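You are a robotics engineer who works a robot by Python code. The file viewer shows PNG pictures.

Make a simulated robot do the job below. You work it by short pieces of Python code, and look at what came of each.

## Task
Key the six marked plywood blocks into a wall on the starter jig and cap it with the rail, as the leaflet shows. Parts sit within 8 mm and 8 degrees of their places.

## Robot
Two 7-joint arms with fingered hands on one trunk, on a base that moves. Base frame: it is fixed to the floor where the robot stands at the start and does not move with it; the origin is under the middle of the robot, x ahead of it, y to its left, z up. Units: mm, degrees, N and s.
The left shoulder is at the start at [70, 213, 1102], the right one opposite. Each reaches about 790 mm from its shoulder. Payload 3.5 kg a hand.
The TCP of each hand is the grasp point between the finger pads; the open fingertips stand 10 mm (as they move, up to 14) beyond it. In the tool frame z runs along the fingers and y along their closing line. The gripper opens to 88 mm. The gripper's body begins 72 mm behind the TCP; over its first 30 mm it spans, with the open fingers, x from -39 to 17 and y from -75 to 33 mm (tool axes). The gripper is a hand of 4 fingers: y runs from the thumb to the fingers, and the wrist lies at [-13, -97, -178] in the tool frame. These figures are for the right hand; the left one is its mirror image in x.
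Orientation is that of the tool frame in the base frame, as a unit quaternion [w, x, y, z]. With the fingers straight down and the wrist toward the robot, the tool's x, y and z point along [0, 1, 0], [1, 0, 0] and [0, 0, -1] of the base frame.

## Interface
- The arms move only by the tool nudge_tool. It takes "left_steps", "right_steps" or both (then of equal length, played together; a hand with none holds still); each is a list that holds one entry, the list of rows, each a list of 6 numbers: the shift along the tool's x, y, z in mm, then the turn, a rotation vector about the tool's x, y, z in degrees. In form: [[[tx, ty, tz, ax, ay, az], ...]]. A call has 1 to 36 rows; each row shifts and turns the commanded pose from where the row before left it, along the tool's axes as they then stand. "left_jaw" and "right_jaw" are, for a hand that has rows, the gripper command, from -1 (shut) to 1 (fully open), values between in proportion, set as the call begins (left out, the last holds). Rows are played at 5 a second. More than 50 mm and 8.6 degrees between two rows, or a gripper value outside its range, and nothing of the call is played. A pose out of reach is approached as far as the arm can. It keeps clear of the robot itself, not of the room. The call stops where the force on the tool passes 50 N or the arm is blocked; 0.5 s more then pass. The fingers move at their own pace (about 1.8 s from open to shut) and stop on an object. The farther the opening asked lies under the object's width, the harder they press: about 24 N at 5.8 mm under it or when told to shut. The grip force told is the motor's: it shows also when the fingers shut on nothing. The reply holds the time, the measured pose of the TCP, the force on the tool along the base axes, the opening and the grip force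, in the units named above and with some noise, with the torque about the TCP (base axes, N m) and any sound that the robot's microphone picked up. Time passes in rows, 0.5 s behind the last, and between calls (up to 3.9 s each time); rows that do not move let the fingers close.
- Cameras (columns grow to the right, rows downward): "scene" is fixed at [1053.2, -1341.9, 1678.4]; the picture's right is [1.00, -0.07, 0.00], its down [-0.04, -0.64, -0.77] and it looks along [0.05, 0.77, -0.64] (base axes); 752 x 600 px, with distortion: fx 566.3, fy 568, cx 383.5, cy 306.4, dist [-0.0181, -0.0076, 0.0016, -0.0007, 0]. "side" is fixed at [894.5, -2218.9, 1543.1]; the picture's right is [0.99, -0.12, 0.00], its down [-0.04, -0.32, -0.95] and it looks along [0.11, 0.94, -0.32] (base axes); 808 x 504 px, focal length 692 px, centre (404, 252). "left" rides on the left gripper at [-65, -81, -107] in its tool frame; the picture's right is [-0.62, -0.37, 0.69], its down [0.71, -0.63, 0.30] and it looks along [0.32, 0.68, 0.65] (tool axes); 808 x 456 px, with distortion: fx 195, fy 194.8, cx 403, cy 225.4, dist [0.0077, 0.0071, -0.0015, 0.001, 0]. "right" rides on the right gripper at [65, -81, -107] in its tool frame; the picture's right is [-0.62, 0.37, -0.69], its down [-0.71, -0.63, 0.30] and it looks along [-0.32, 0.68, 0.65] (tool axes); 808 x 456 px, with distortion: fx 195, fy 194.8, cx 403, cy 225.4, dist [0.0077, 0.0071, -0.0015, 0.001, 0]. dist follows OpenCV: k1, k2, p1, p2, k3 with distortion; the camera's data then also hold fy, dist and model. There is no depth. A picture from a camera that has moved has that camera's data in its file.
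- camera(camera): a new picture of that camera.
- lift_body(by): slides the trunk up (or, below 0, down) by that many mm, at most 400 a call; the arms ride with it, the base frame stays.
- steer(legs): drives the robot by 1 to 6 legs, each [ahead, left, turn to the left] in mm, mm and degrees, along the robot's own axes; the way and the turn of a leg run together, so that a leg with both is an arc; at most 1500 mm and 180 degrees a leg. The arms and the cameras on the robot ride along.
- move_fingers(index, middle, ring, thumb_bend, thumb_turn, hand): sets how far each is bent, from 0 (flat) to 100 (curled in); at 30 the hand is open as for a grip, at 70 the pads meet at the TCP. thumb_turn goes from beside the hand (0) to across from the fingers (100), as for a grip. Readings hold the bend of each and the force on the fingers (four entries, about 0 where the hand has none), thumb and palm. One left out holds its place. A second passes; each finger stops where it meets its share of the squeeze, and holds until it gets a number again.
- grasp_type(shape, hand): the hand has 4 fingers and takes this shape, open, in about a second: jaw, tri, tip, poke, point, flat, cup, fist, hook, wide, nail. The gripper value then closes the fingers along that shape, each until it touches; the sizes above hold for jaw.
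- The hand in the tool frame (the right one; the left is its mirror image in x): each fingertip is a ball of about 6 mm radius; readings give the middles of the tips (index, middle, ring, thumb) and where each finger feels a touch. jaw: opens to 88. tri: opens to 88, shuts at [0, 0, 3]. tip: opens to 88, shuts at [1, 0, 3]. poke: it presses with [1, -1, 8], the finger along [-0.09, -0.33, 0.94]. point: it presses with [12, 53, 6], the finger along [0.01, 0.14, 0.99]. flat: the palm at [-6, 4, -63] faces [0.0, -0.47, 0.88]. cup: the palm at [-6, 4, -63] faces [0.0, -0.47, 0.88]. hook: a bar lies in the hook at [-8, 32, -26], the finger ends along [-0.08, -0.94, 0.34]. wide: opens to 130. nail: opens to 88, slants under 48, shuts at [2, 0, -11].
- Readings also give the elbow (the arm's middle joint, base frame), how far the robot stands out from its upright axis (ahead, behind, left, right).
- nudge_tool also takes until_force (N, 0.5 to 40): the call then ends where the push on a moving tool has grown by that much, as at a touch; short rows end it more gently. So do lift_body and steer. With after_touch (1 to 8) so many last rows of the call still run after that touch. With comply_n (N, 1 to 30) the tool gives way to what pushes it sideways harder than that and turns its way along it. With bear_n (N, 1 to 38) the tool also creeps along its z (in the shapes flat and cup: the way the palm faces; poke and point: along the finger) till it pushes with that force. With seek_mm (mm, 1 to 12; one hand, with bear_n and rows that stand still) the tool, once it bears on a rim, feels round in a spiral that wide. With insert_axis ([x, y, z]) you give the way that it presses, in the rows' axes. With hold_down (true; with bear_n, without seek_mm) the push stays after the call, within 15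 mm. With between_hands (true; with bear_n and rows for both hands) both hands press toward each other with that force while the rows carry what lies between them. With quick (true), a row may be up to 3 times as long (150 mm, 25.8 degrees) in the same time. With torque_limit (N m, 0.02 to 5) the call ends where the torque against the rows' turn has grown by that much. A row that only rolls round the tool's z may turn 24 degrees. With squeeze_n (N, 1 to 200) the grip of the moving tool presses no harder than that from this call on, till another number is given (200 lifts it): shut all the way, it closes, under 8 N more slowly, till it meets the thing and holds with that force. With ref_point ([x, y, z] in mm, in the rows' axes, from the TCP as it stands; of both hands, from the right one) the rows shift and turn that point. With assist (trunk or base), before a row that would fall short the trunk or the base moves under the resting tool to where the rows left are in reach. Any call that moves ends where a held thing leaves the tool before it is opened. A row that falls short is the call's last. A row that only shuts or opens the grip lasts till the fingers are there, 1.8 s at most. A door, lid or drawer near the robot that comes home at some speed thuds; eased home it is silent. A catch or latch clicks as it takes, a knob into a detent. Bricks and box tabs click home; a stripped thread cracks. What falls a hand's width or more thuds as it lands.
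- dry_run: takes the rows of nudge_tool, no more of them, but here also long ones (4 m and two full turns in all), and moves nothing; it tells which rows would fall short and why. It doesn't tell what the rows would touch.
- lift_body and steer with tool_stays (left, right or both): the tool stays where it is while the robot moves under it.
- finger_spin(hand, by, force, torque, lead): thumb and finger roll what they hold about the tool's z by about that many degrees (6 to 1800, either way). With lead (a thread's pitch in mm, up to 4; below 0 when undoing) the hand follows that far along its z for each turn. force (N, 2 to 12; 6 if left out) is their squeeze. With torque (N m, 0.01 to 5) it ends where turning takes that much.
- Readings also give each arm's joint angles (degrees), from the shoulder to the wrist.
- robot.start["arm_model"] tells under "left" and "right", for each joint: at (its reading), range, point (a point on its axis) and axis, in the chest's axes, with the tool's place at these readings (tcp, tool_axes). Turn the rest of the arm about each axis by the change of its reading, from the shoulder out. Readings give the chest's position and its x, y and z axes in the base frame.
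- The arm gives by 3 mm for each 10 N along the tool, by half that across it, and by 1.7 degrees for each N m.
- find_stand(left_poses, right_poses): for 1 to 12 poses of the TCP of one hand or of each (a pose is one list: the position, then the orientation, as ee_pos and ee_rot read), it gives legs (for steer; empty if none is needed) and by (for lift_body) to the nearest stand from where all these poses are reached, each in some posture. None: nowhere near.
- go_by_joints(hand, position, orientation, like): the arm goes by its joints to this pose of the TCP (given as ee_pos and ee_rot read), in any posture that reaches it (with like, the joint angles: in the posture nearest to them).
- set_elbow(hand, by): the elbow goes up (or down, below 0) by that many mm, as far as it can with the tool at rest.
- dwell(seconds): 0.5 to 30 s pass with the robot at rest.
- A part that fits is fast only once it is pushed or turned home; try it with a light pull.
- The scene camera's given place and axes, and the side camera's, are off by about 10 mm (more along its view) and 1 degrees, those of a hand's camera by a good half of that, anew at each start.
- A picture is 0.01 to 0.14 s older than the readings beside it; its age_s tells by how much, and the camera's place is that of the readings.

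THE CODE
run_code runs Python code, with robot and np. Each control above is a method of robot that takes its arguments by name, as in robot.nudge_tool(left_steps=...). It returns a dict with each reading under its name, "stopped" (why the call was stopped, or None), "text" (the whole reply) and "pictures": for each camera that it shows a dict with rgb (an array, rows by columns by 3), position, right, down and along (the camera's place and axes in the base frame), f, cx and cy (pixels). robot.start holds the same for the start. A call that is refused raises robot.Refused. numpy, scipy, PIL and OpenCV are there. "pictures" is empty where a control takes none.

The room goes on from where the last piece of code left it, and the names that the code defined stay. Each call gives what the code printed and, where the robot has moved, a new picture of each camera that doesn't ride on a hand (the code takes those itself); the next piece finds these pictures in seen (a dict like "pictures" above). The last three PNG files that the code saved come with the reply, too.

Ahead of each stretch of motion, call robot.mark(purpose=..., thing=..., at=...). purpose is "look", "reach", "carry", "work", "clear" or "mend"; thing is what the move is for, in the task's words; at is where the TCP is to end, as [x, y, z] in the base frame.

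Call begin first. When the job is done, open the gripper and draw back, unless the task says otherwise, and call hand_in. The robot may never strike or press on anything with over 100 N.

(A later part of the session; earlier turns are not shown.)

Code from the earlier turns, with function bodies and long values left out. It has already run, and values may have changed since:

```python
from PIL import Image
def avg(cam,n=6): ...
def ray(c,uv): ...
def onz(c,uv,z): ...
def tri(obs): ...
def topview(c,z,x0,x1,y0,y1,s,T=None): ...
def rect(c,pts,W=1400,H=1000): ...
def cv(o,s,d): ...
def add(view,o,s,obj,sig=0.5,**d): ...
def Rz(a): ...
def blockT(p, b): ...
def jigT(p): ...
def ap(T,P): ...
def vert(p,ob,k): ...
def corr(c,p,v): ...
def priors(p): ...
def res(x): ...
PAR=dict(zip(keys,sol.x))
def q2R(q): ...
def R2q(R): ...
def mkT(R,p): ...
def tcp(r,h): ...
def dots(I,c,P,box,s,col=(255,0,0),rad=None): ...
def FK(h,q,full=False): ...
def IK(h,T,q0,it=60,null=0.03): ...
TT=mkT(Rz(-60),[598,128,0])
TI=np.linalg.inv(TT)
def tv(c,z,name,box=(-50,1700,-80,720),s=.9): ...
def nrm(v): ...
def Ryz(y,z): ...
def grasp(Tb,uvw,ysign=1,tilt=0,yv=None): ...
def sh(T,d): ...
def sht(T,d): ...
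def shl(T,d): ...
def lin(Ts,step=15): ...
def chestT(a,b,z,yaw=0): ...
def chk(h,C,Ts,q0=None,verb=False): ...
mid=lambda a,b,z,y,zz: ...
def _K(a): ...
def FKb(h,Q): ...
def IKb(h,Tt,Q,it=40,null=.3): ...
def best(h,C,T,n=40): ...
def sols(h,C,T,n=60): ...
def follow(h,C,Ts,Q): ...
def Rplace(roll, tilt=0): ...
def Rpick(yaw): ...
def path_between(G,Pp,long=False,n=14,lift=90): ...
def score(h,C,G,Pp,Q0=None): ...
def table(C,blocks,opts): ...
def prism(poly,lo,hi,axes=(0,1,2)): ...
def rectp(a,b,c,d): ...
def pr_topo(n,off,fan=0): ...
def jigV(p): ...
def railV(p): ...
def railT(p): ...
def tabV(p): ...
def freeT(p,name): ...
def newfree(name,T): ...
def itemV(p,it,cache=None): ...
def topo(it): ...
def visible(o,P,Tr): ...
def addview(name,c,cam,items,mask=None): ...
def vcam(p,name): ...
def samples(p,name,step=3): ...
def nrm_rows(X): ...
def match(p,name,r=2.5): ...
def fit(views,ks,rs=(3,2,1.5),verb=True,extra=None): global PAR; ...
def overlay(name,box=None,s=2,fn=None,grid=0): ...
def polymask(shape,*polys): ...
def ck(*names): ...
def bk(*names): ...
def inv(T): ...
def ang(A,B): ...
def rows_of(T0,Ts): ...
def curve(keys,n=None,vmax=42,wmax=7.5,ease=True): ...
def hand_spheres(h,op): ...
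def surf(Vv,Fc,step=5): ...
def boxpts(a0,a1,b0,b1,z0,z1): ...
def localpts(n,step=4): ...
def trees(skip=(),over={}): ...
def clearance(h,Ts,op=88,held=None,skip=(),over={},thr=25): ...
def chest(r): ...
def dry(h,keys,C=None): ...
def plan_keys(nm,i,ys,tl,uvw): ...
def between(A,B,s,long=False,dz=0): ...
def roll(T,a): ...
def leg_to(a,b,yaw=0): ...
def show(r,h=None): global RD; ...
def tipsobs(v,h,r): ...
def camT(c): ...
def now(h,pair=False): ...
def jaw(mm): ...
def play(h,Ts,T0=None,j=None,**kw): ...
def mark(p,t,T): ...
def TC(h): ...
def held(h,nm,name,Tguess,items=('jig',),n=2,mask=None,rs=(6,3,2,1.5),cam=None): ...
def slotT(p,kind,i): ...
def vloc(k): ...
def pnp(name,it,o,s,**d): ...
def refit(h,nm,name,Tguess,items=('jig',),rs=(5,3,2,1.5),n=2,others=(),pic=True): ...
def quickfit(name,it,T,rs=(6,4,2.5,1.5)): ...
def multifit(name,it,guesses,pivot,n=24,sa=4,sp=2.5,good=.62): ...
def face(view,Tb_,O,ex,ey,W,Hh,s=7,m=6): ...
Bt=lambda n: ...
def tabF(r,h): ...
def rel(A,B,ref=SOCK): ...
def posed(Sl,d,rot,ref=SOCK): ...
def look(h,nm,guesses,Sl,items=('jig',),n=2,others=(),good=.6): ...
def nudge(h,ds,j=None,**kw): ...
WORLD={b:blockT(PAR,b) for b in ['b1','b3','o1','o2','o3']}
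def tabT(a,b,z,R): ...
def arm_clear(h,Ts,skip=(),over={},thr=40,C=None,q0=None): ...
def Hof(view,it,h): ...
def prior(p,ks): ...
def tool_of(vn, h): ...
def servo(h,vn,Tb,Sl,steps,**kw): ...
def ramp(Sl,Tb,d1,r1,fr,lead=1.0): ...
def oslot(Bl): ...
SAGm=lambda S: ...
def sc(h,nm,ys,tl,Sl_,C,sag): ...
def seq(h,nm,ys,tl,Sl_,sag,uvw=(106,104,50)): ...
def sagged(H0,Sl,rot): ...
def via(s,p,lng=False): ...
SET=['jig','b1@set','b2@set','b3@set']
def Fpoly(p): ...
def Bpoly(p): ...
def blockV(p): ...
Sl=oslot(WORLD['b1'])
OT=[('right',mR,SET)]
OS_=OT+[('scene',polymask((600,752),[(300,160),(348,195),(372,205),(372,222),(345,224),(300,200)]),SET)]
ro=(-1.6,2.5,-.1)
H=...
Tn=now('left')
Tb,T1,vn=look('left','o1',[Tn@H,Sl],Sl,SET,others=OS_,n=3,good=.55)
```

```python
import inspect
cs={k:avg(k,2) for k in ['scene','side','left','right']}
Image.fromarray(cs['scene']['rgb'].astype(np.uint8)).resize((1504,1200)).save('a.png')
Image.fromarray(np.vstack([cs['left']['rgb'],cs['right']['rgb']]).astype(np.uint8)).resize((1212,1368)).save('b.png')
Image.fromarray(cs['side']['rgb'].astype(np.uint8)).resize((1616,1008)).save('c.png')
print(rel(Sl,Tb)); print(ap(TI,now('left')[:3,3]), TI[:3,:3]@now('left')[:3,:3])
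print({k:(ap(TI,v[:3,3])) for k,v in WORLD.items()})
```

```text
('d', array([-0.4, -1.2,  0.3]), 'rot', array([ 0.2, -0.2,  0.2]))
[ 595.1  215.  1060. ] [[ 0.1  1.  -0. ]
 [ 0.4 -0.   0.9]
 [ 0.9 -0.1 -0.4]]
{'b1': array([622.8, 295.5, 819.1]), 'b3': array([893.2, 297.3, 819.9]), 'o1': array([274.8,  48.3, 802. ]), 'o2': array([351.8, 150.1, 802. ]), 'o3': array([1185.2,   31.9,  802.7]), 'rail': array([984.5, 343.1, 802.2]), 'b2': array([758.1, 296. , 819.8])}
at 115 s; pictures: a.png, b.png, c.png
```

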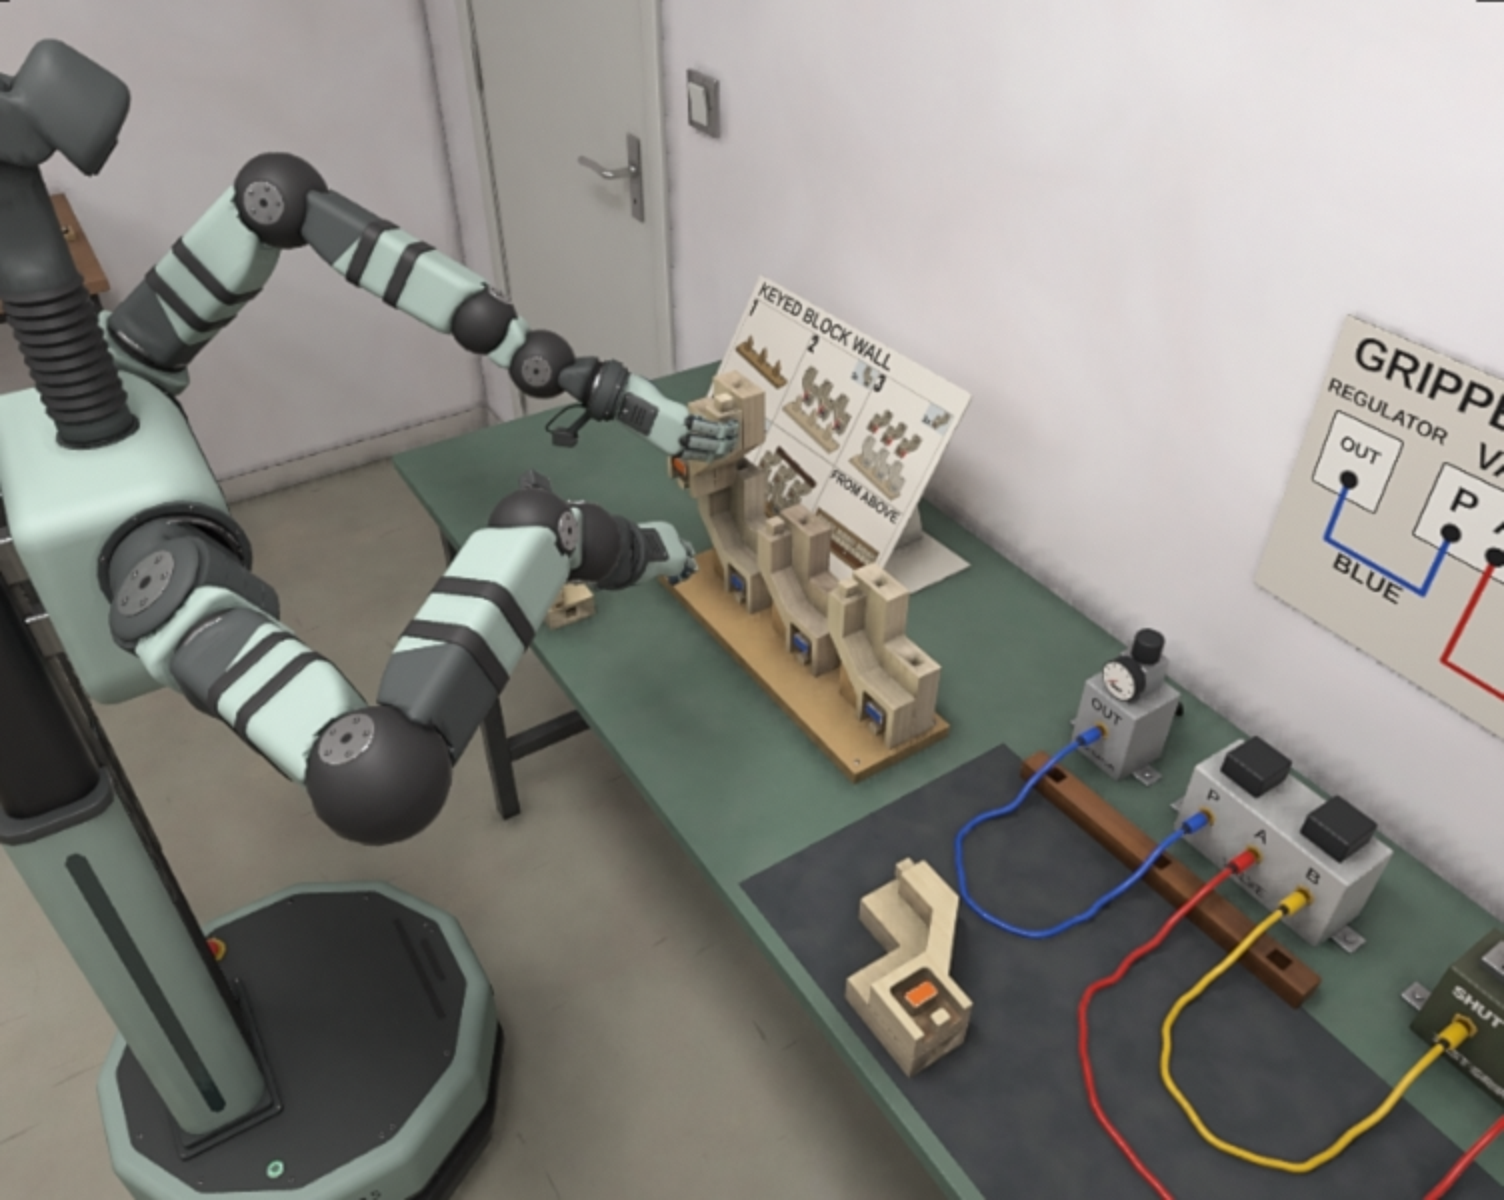

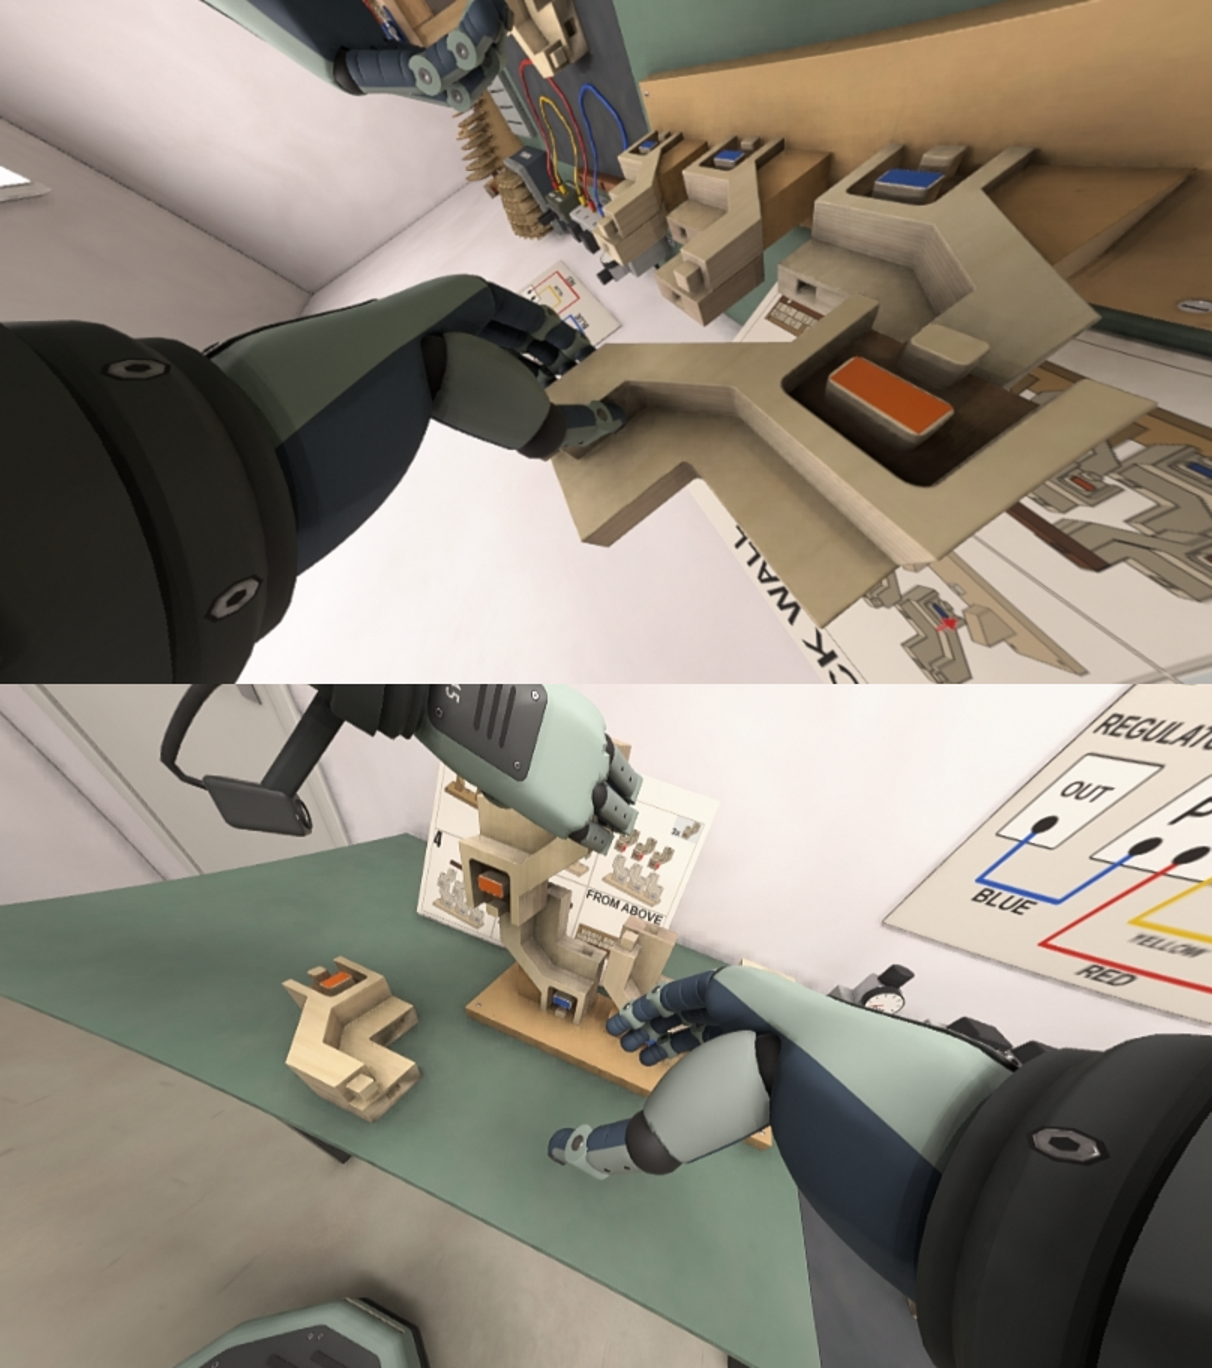

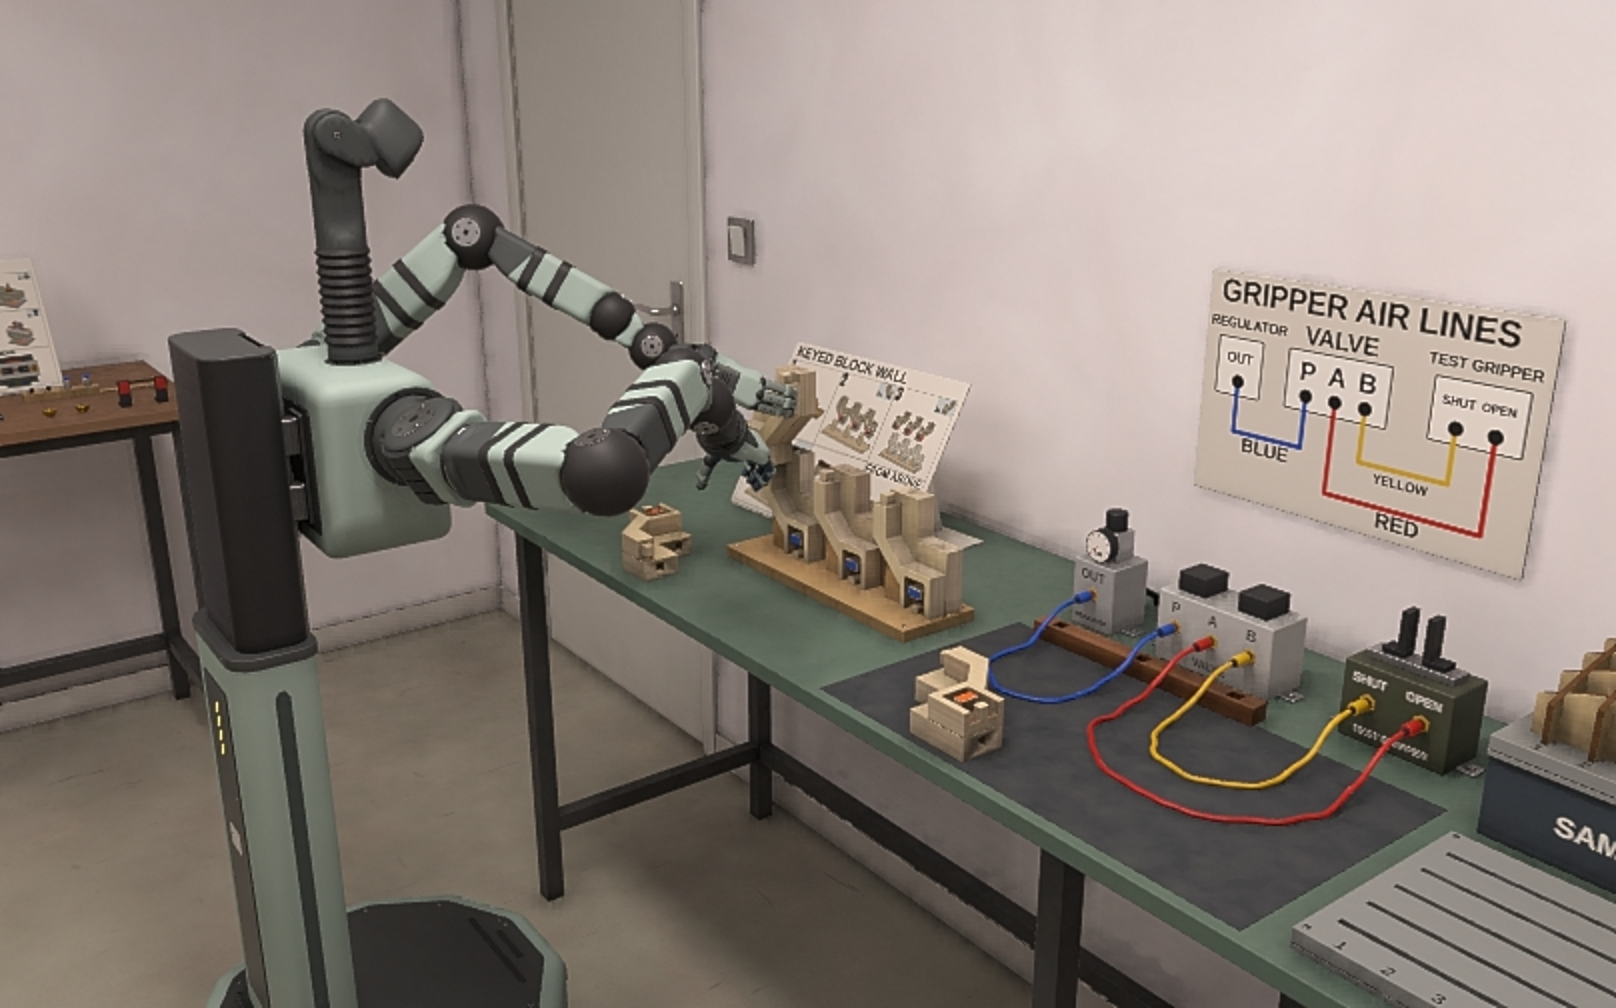

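```python
T=now('left'); mark('work','first orange block',sht(T,(-1.3,.5,-1.8)))
r=nudge('left',[(-.65,.25,-.9),(-.65,.25,-.9),(0,0,0),(0,0,0)],until_force=9)
Tb,T1,vn=look('left','o1',[Tb],Sl,items=SET,others=OT)
```

```text
t=115.9 stopped=None
 left: tab [ 593.4  214.9 1057.6] F [1.0, -3.3, -0.3] Tq [-0.12, 0.0, 0.0] w 17.6 gf 24.0 ff [16.0, 7.0, 2.3, 0.0, 22.8, 0.0] q [138 -12  37  87   3  16 -98] {'left_mean force': [0.67, -2.37, 0.69], 'left_touch': [[-4.4, 12.8, 2.5], [9.5, 11.1, 3.0], [22.8, 8.7, 0.4], [1.6, -15.6, 2.6]], 'right_mean force': [-0.27, -0.24, -0.24], "left joints allow a turn about the tool's z of": [20.0, -150.0]}
  F,T table (array([ 2.4, -0.6,  0.7]), array([ -60. , -103.9,    0. ]))
score 0.64 of 1 [0.64]
L64 to slot ('d', array([-0.9, -1. , -0.1]), 'rot', array([ 0.3, -0.2, -0.1])) TCP in part [108.3 103.9  51.1]
at 116 s; pictures: scene, side
```

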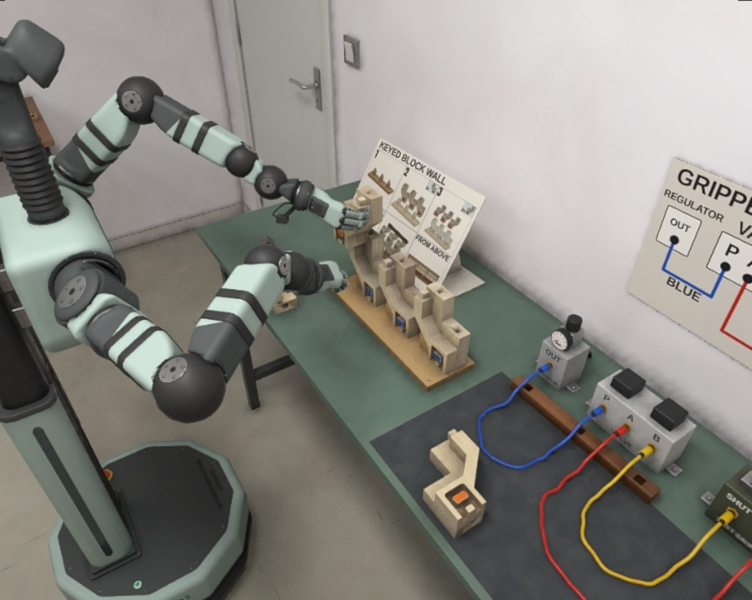

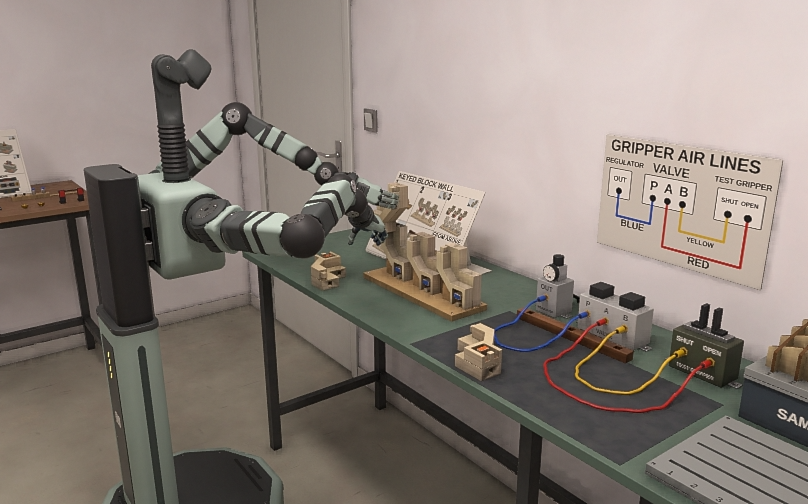

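```python
T=now('left'); mark('clear','first orange block',shl(T,(0,0,-60)))
r=nudge('left',[(0,0,0),(0,0,0)],j=jaw(58))
Tb0=Tb.copy()
Tb,T1,vn=look('left','o1',[Tb,posed(Sl,(0,-1,0),(1,3,0))],Sl,items=SET,others=OT)
overlay(vn,None,1.5,'a.png'); overlay(vn+'ri',(200,0,560,260),3,'b.png')
```

```text
t=118.1 stopped=None
 left: tab [ 592.2  215.1 1057.8] F [0.0, -0.8, 0.0] Tq [-0.02, 0.03, 0.0] w 56.9 gf 0.1 ff [0.0, 0.0, 0.0, 0.1, 0.1, 0.0] q [138 -12  37  87   3  16 -98] {'left_mean force': [0.43, -1.05, -0.05], 'right_mean force': [0.24, -0.05, 0.0], "left joints allow a turn about the tool's z of": [10.0, -150.0]}
  F,T table (array([ 1.1, -0.2, -0.1]), array([-36. ,  -2.3,   0. ]))
score 0.7 of 18 [0.7, 0.54, 0.49, 0.29, 0.22]
L65 to slot ('d', array([-0.5, -0.6,  1.5]), 'rot', array([ 0.6,  4.1, -0.2])) TCP in part [100.3 109.5  49.4]
at 118 s; pictures: scene, side, a.png, b.png
```

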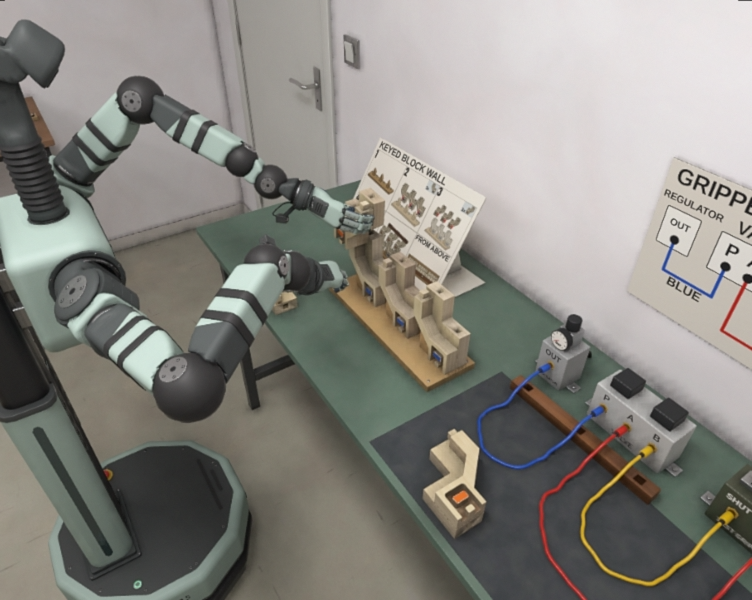

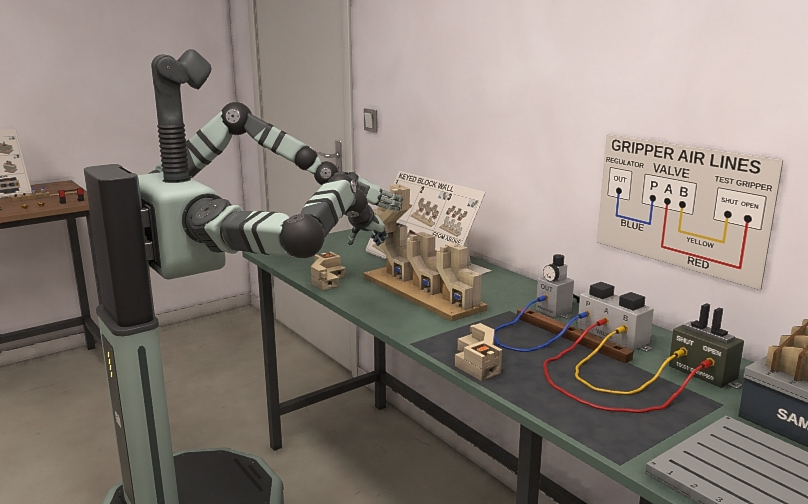

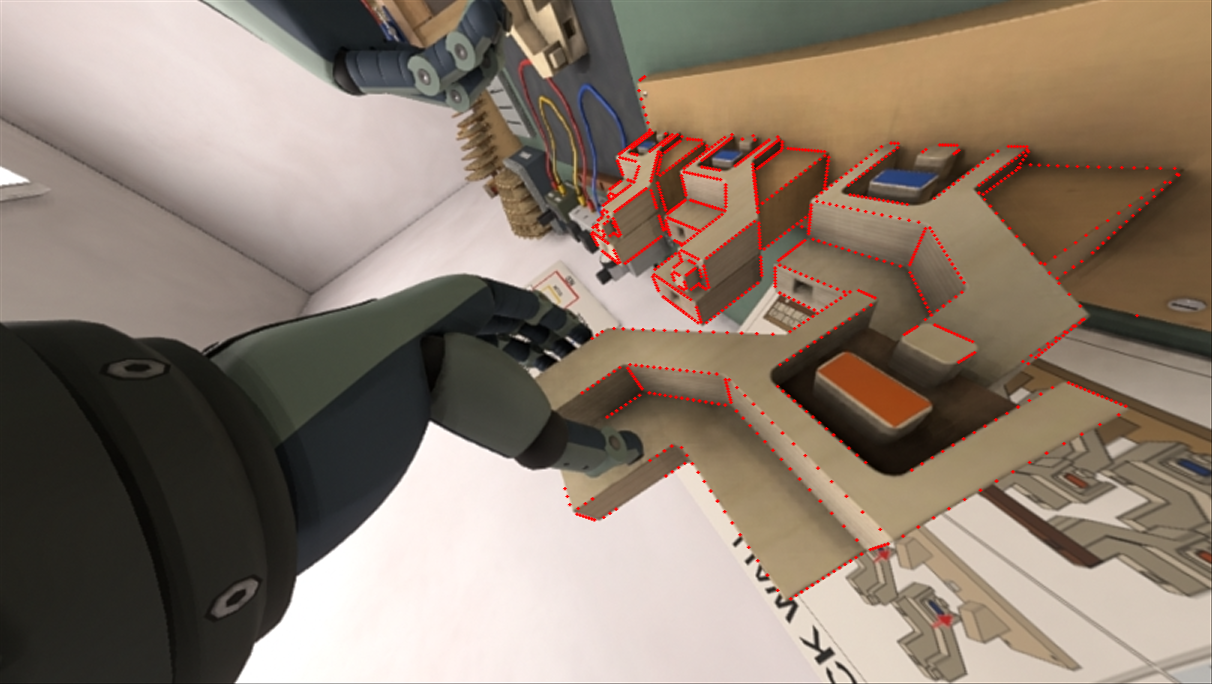

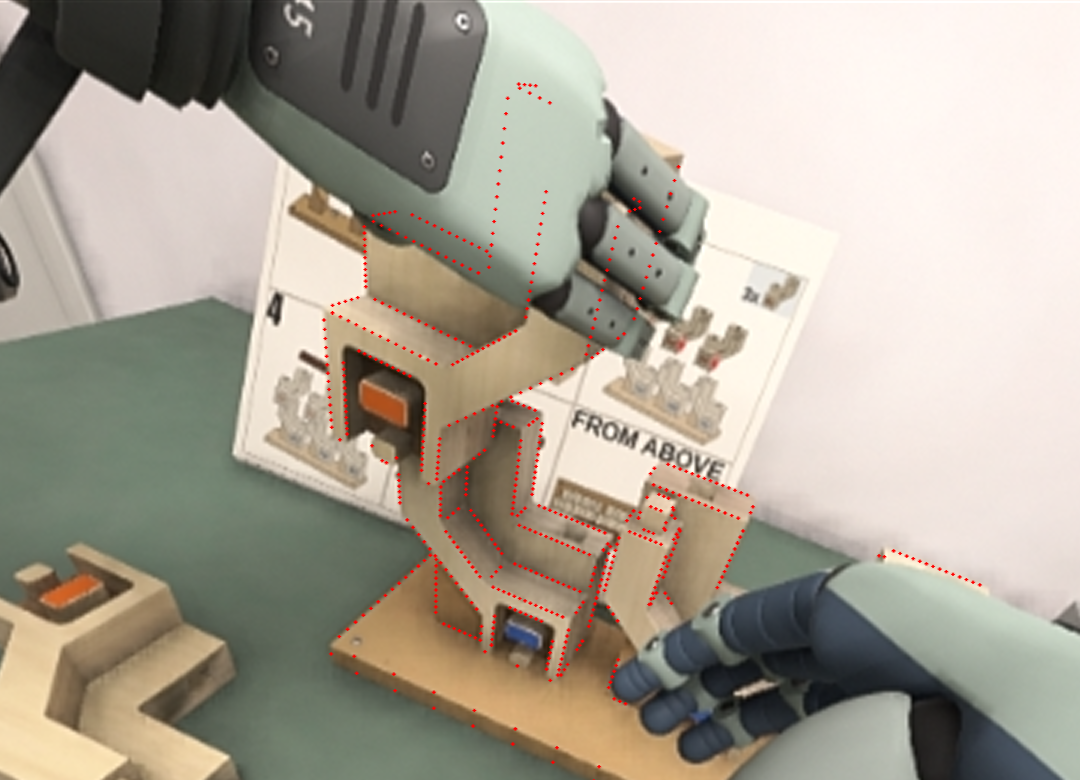

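```python
newfree('o1@set',Tb); WORLD['o1']=Tb.copy(); SET.append('o1@set'); print(SET)
cen=np.array([60,70,29.]); print('centre shift',TI[:3,:3]@(ap(Tb,cen)-ap(Sl,cen)))
print({k:round(v,1) for k,v in PAR.items() if ':' not in k and '.' not in k and '@' not in k})
Sl=oslot(WORLD['b2'])
To,T1,vn=look('right','o2',[WORLD['o2']],WORLD['o2'],items=['jig','b1@set','b2@set'],good=.55)
overlay(vn,(140,120,480,320),3,'a.png')
```

```text
['jig', 'b1@set', 'b2@set', 'b3@set', 'o1@set']
centre shift [ 4.4 -1.4 -1. ]
{'W': np.float64(59.8), 'h1': np.float64(30.7), 'U': np.float64(119.6), 'h2': np.float64(86.3), 'Hf': np.float64(135.0), 'u4': np.float64(92.3), 'h4': np.float64(89.1), 'u5': np.float64(59.9), 'h5': np.float64(58.9), 'H': np.float64(148.9), 'u3': np.float64(60.0), 'h3': np.float64(89.1), 't': np.float64(28.8), 'T': np.float64(58.5), 'zt': np.float64(802.0), 'zmat': np.float64(0.8), 'tx': np.float64(596.1), 'ty': np.float64(129.0), 'jx': np.float64(999.9), 'jy': np.float64(-195.0), 'ja': np.float64(-59.8), 'jL': np.float64(419.5), 'jD': np.float64(129.8), 'jT': np.float64(16.8), 'pitch': np.float64(134.9), 'wx0': np.float64(42.9), 'wx1': np.float64(81.5), 'wy0': np.float64(58.2), 'wy1': np.float64(101.9), 'wz0': np.float64(67.8), 'wz1': np.float64(32.5), 'px': np.float64(112.7), 'py': np.float64(94.3), 'pz': np.float64(12.7), 'b1x': np.float64(1017.8), 'b1y': np.float64(142.4), 'b1a': np.float64(121.9), 'b2x': np.float64(939.2), 'b2y': np.float64(-406.3), 'b2a': np.float64(-58.8), 'b3x': np.float64(1466.2), 'b3y': np.float64(-309.4), 'b3a': np.float64(-150.3), 'o1x': np.float64(777.2), 'o1y': np.float64(-85.8), 'o1a': np.float64(106.9), 'o2x': np.float64(903.9), 'o2y': np.float64(-101.7), 'o2a': np.float64(-60.8), 'o3x': np.float64(1218.3), 'o3y': np.float64(-882.5),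 'o3a': np.float64(120.1), 'S0x': np.float64(9.7), 'S0y': np.float64(1.3), 'S0z': np.float64(-19.6), 'S0a': np.float64(-0.4), 'S0b': np.float64(-0.1), 'S0c': np.float64(0.8), 'D0x': np.float64(-0.7), 'D0y': np.float64(-5.8), 'D0z': np.float64(6.0), 'D0a': np.float64(-0.4), 'D0b': np.float64(0.1), 'D0c': np.float64(-0.1), 'L0x': np.float64(6.6), 'L0y': np.float64(3.9), 'L0z': np.float64(-0.6), 'L0a': np.float64(-0.1), 'L0b': np.float64(-0.5), 'L0c': np.float64(0.7), 'R0x': np.float64(-4.2), 'R0y': np.float64(0.8), 'R0z': np.float64(4.2), 'R0a': np.float64(-0.1), 'R0b': np.float64(-0.6), 'R0c': np.float64(-0.1), 'pu0': np.float64(98.9), 'pu1': np.float64(113.6), 'pw0': np.float64(36.4), 'pw1': np.float64(51.5), 'ph': np.float64(14.0), 'jpx': np.float64(14.9), 'jpy': np.float64(15.4), 'rx': np.float64(1387.4), 'ry': np.float64(-553.1), 'ra': np.float64(-57.8), 'rL': np.float64(338.7), 'rW': np.float64(29.3), 'rH': np.float64(22.9), 'ta': np.float64(-59.8)}
score 0.87 of 1 [0.87]
R66 to slot ('d', array([-0.9,  0.1, -0.4]), 'rot', array([-0. ,  0.3, -0.1])) TCP in part [ 93.4 336.1 201.8]
at 118 s; pictures: a.png
```

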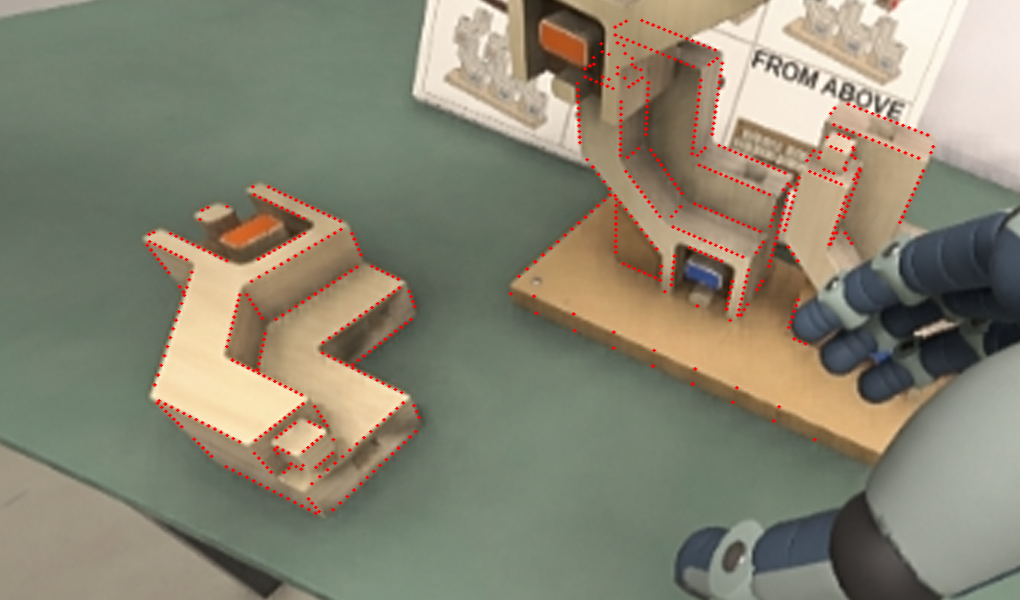

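```python
def play2(TsL,TsR,jl=None,jr=None,**kw):
    a={}
    if TsL is not None: a['left_steps']=[rows_of(now('left'),TsL)]
    if TsR is not None: a['right_steps']=[rows_of(now('right'),TsR)]
    if jl is not None: a['left_jaw']=jl
    if jr is not None: a['right_jaw']=jr
    r=show(robot.nudge_tool(**a,**kw))
    for h,Ts in(('left',TsL),('right',TsR)):
        if Ts is not None:
            T=now(h,True); print('  ',h,'off target',TI[:3,:3]@(T[:3,3]-Ts[-1][:3,3]),round(ang(T,Ts[-1]),2),'rows',len(Ts))
    return r
WORLD['o2']=sh(To,(0,0,0)); WORLD['o2'][:3,:3]=blockT(PAR,'o2')[:3,:3]; WORLD['o2'][2,3]=802
print(rel(blockT(PAR,'o2'),WORLD['o2']))
G=grasp(WORLD['o2'],(106,104,50.5),-1,35)
TR=now('right'); TL=now('left')
# camera-correction of this view: where the tool really is against where the readings put it
print('tool corr R',TI[:3,:3]@(tool_of(vn,'right')[:3,3]-TR[:3,3]))
pre=shl(G,(0,0,-50)); 
PR=curve([TR,sh(shl(G,(0,0,-95)),(0,0,5)),pre]); print(len(PR))
Gl=grasp(WORLD['o3'],(106,104,43),1,45); park=Gl.copy(); park[:3,3]=ap(TT,(340,110,1090))
print('turn',ang(TL,park))
PL=curve([TL,shl(TL,(0,0,-45)),between(shl(TL,(0,0,-80)),park,.25),park]); print(len(PL))
clearance('left',PL,58); arm_clear('left',PL); print(dry('left',PL)['text'][:400])
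clearance('right',PR+[G],58); arm_clear('right',PR+[G]); print(dry('right',PR+[G])['text'][:400])
```

```text
('d', array([-0.9,  0.1,  0. ]), 'rot', array([0., 0., 0.]))
tool corr R [0.5 0.6 0. ]
8
turn 139.18665405391093
22
   ('hand', 'o1') 0:10(s9)
   margins [13, 17, 21, 25, 28, 29, 30, 31, 32, 33, 32, 31, 30, 30, 29, 29, 29, 29, 29, 30, 30, 30] [127.  58.  74. 114.  43.  -7.  -6.]
every row is in reach
left fingertips at the last pose, as now bent (base frame): [[896.0, -98.0, 1088.0], [891.0, -90.0, 1079.0], [885.0, -79.0, 1071.0], [833.0, -130.0, 1086.0]]
   ('hand', 'o2') 8:2(s14)
   margins [18, 14, 12, 10, 10, 11, 13, 14, 18] [ 96.  36.  69. 126.  33.  41.  -8.]
every row is in reach
right fingertips at the last pose, as now bent (base frame): [[889.0, -219.0, 851.0], [895.0, -229.0, 844.0], [902.0, -242.0, 837.0], [829.0, -259.0, 849.0]]
at 118 s; pictures: scene, side
```

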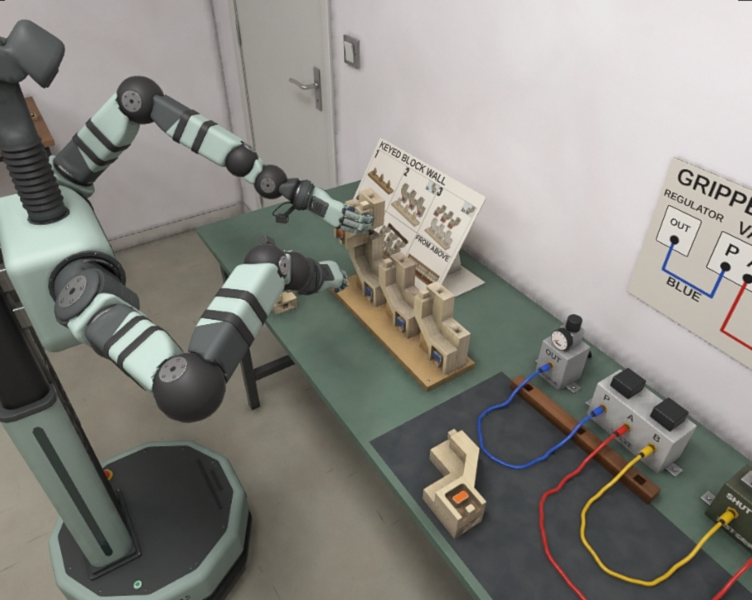

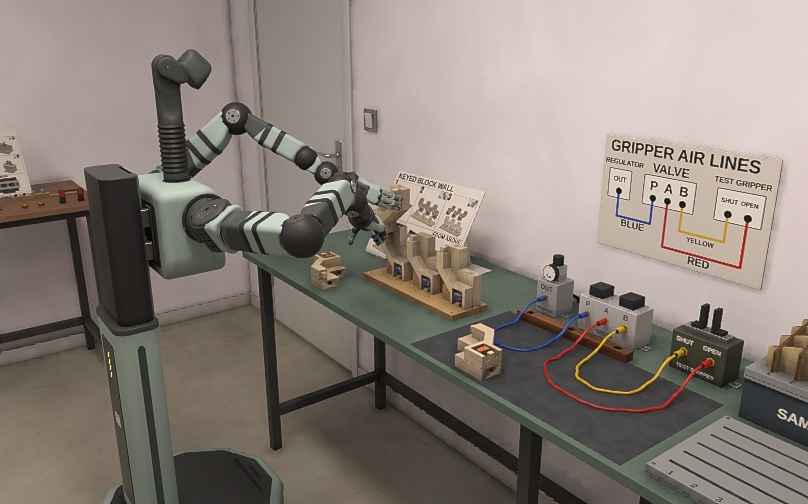

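```python
pre=shl(G,(0,0,-35))
PL=curve([TL,shl(TL,(0,0,-45)),between(shl(TL,(0,0,-80)),park,.25),park],wmax=8.3); n=len(PL)
PR=curve([TR,sh(shl(G,(0,0,-90)),(0,0,5)),pre],n=n)
mark('reach','second orange block',G)
r=play2(PL,PR)
To,T1,vn=look('right','o2',[WORLD['o2']],WORLD['o2'],items=['jig','b1@set'],good=.55)
overlay(vn,None,1.5,'a.png')
print(rel(WORLD['o2'],To), 'tool corr',TI[:3,:3]@(tool_of(vn,'right')[:3,3]-T1[:3,3]))
```

```text
t=123.3 stopped=None
 left: tab [ 338.5  108.7 1084.7] F [0.2, -0.7, 0.9] Tq [-0.03, 0.01, 0.0] w 56.9 gf 0.2 ff [0.1, 0.0, 0.0, 0.1, 0.1, 0.0] q [148  52  44 116  24  -9   0]
 right: tab [473.7  42.7 880.5] F [0.9, -0.1, 0.2] Tq [0.0, -0.04, -0.02] w 58.5 gf 0.1 ff [0.0, 0.0, 0.0, 0.1, 0.1, 0.1] q [101  41  70 129  37  37  -5] {"left joints allow a turn about the tool's z of": [120.0, -240.0], "right joints allow a turn about the tool's z of": [220.0, -220.0]}
   left off target [-1.9 -1.  -5.6] 0.19 rows 20
   right off target [-1.1  1.3 -0.5] 0.29 rows 20
score 0.89 of 1 [0.89]
R67 to slot ('d', array([ 0.6,  1.1, -1. ]), 'rot', array([ 0.1,  0.2, -0.1])) TCP in part [105.5 122.4  80.1]
('d', array([ 0.6,  1.1, -1. ]), 'rot', array([ 0.1,  0.2, -0.1])) tool corr [ 0.7  0.7 -0.6]
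at 123 s; pictures: scene, side, a.png
```

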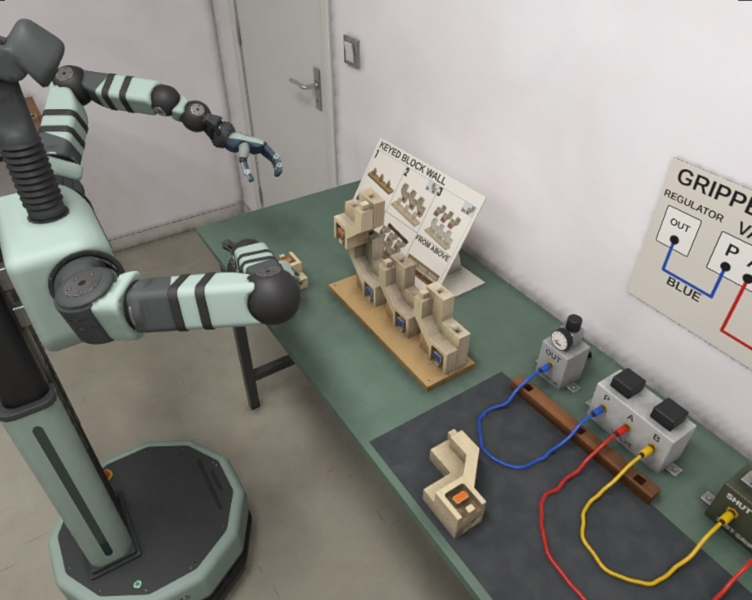

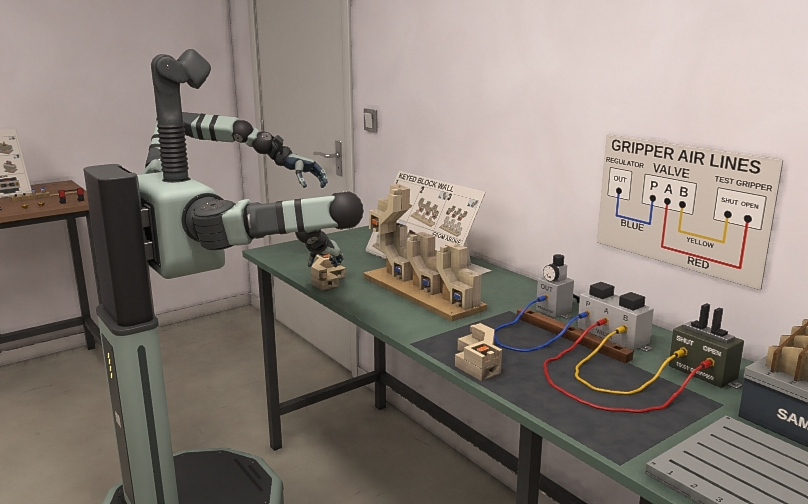

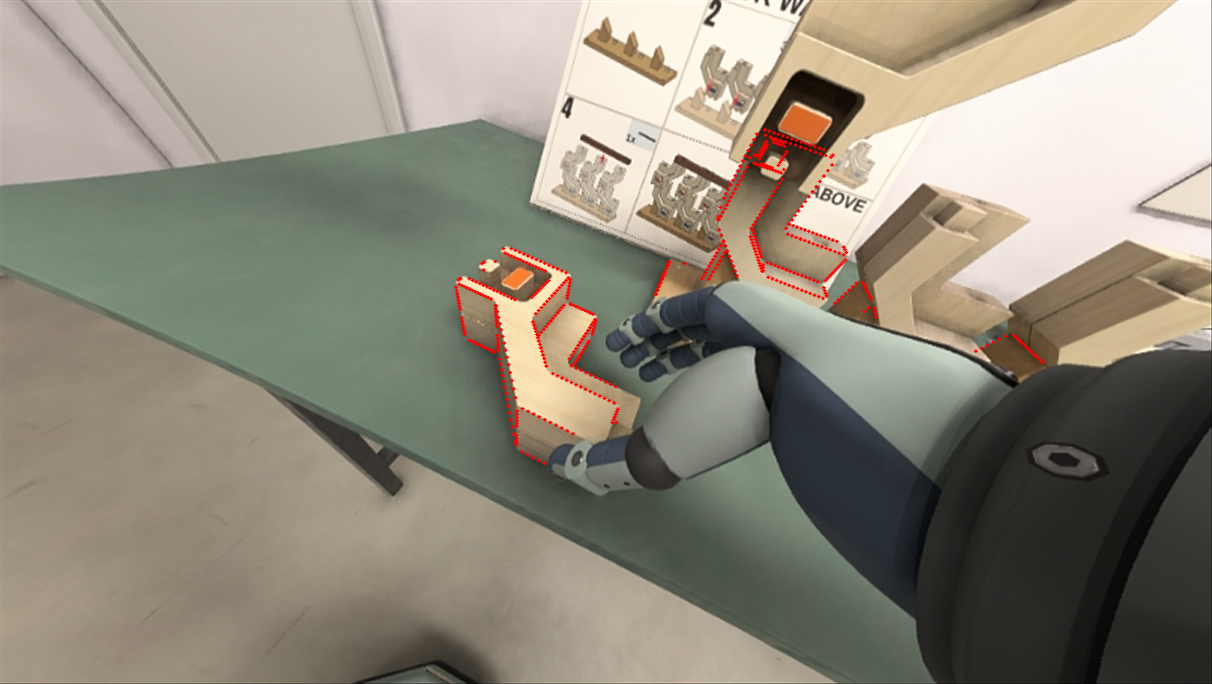

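```python
T0=tool_of(vn,'right'); G=grasp(To,(106,104,50.5),-1,35)
mark('reach','second orange block',G)
r=play('right',[between(T0,G,s) for s in(.4,.8,1)],T0)
r=nudge('right',[(0,0,0)],j=-1)
Tb,T1,vn=look('right','o2',[To],To,items=['jig','b1@set'],good=.55)
H=inv(tool_of(vn,'right'))@Tb
```

```text
t=124.4 stopped=None
 right: tab [455.7  42.5 851.7] F [0.1, 0.3, 0.4] Tq [0.02, 0.0, 0.01] w 58.5 gf 0.2 ff [0.0, 0.0, 0.0, 0.1, 0.0, 0.1] q [ 94  38  69 126  32  42  -9] {"right joints allow a turn about the tool's z of": [220.0, -220.0]}
  off target [ 0.1 -1.6  0.7] 0.19 rows 3
t=126.3 stopped=None
 right: tab [455.3  42.2 851.3] F [-0.5, -0.5, -0.5] Tq [-0.01, 0.0, 0.01] w 23.6 gf 23.8 ff [9.3, 4.0, 2.2, 0.0, 16.2, 0.1] q [ 94  38  69 126  32  42  -9] {'left_mean force': [-0.16, -0.03, -0.23], 'right_mean force': [0.17, 0.14, 0.25], 'right_touch': [[4.5, 12.6, 3.3], [-9.0, 12.1, 3.0], [-22.1, 12.1, -0.1], [1.0, -14.0, 1.5]], "right joints allow a turn about the tool's z of": [220.0, -220.0]}
  F,T table (array([-0. ,  0.2,  0.2]), array([-5. , -8.7, 10. ]))
score 0.83 of 1 [0.83]
R68 to slot ('d', array([ 0.1, -0.2,  0.3]), 'rot', array([ 0.1,  0.1, -0.4])) TCP in part [106.9 104.2  50.8]
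at 126 s; pictures: scene, side
```

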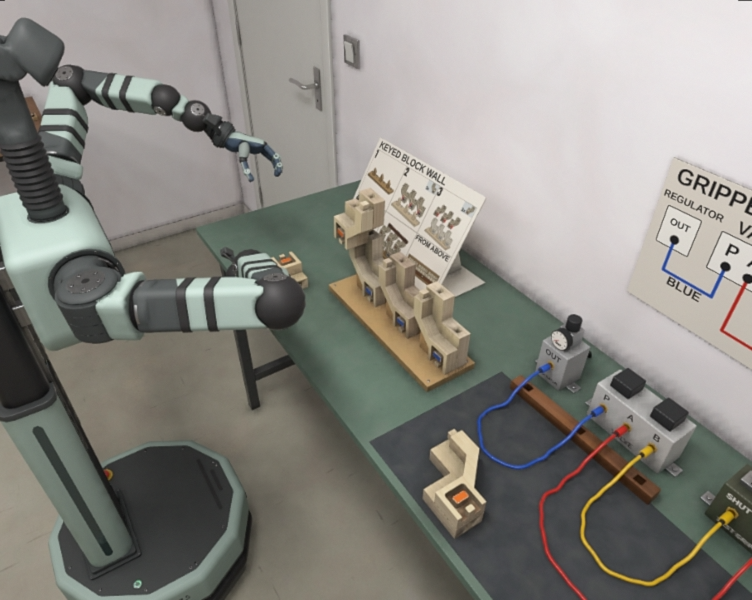

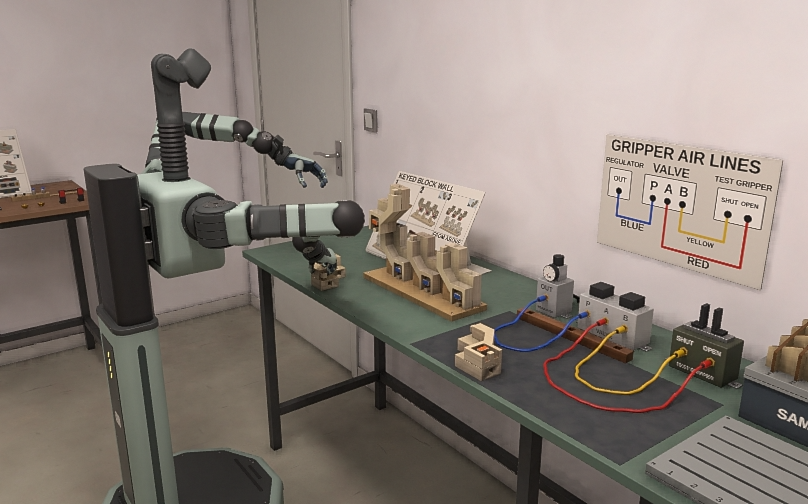

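```python
print(robot.camera(camera='right')['text'][:1500])
T0=now('right'); H0=H.copy()
Hs=sagged(H0,Sl,(-3,-4,0))
hov=posed(Sl,(10,-40,32),(-2,3,0))@inv(Hs)
keys=[T0,sh(T0,(0,0,35)),via(.3,(540,40,960)),via(.75,(690,75,1070)),hov]
P=curve(keys,wmax=7); print(len(P), ap(TI,hov[:3,3]), ang(T0,hov))
clearance('right',P,24,held=('o2',Hs),thr=45); arm_clear('right',P,skip=('o2',)); print(dry('right',P)['text'][:300])
fin=[posed(Sl,d,(-2.5,3,0))@inv(sagged(H0,Sl,(-7,-6,0))) for d in[(1,-2,18),(0,-1,0)]]
clearance('right',fin,24,skip=('o2',),thr=45); arm_clear('right',P+fin,skip=('o2',))
```

```text
taken
20 [ 742.9  179.2 1089.6] 117.77674940468789
   ('held', 'table') 0:17
   ('held', 'o1') 15:44 16:27 17:14 18:18 19:21
   ('held', 'b2') 18:34 19:25
   margins [17, 14, 12, 10, 8, 7, 6, 5, 5, 6, 7, 9, 12, 15, 19, 24, 31, 30, 24, 21] [ 121.   72.   74.   97.   33.  -25. -151.]
every row is in reach
right fingertips at the last pose, as now bent (base frame): [[1117.0, -413.0, 1084.0], [1124.0, -410.0, 1096.0], [1130.0, -409.0, 1109.0], [1136.0, -442.0, 1084.0]]
   margins [17, 14, 12, 10, 8, 7, 6, 5, 5, 6, 7, 9, 12, 15, 19, 24, 31, 30, 24, 21, 21, 20] [ 115.   67.   69.   92.   18.  -24. -152.]
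at 126 s; pictures: scene, side
```

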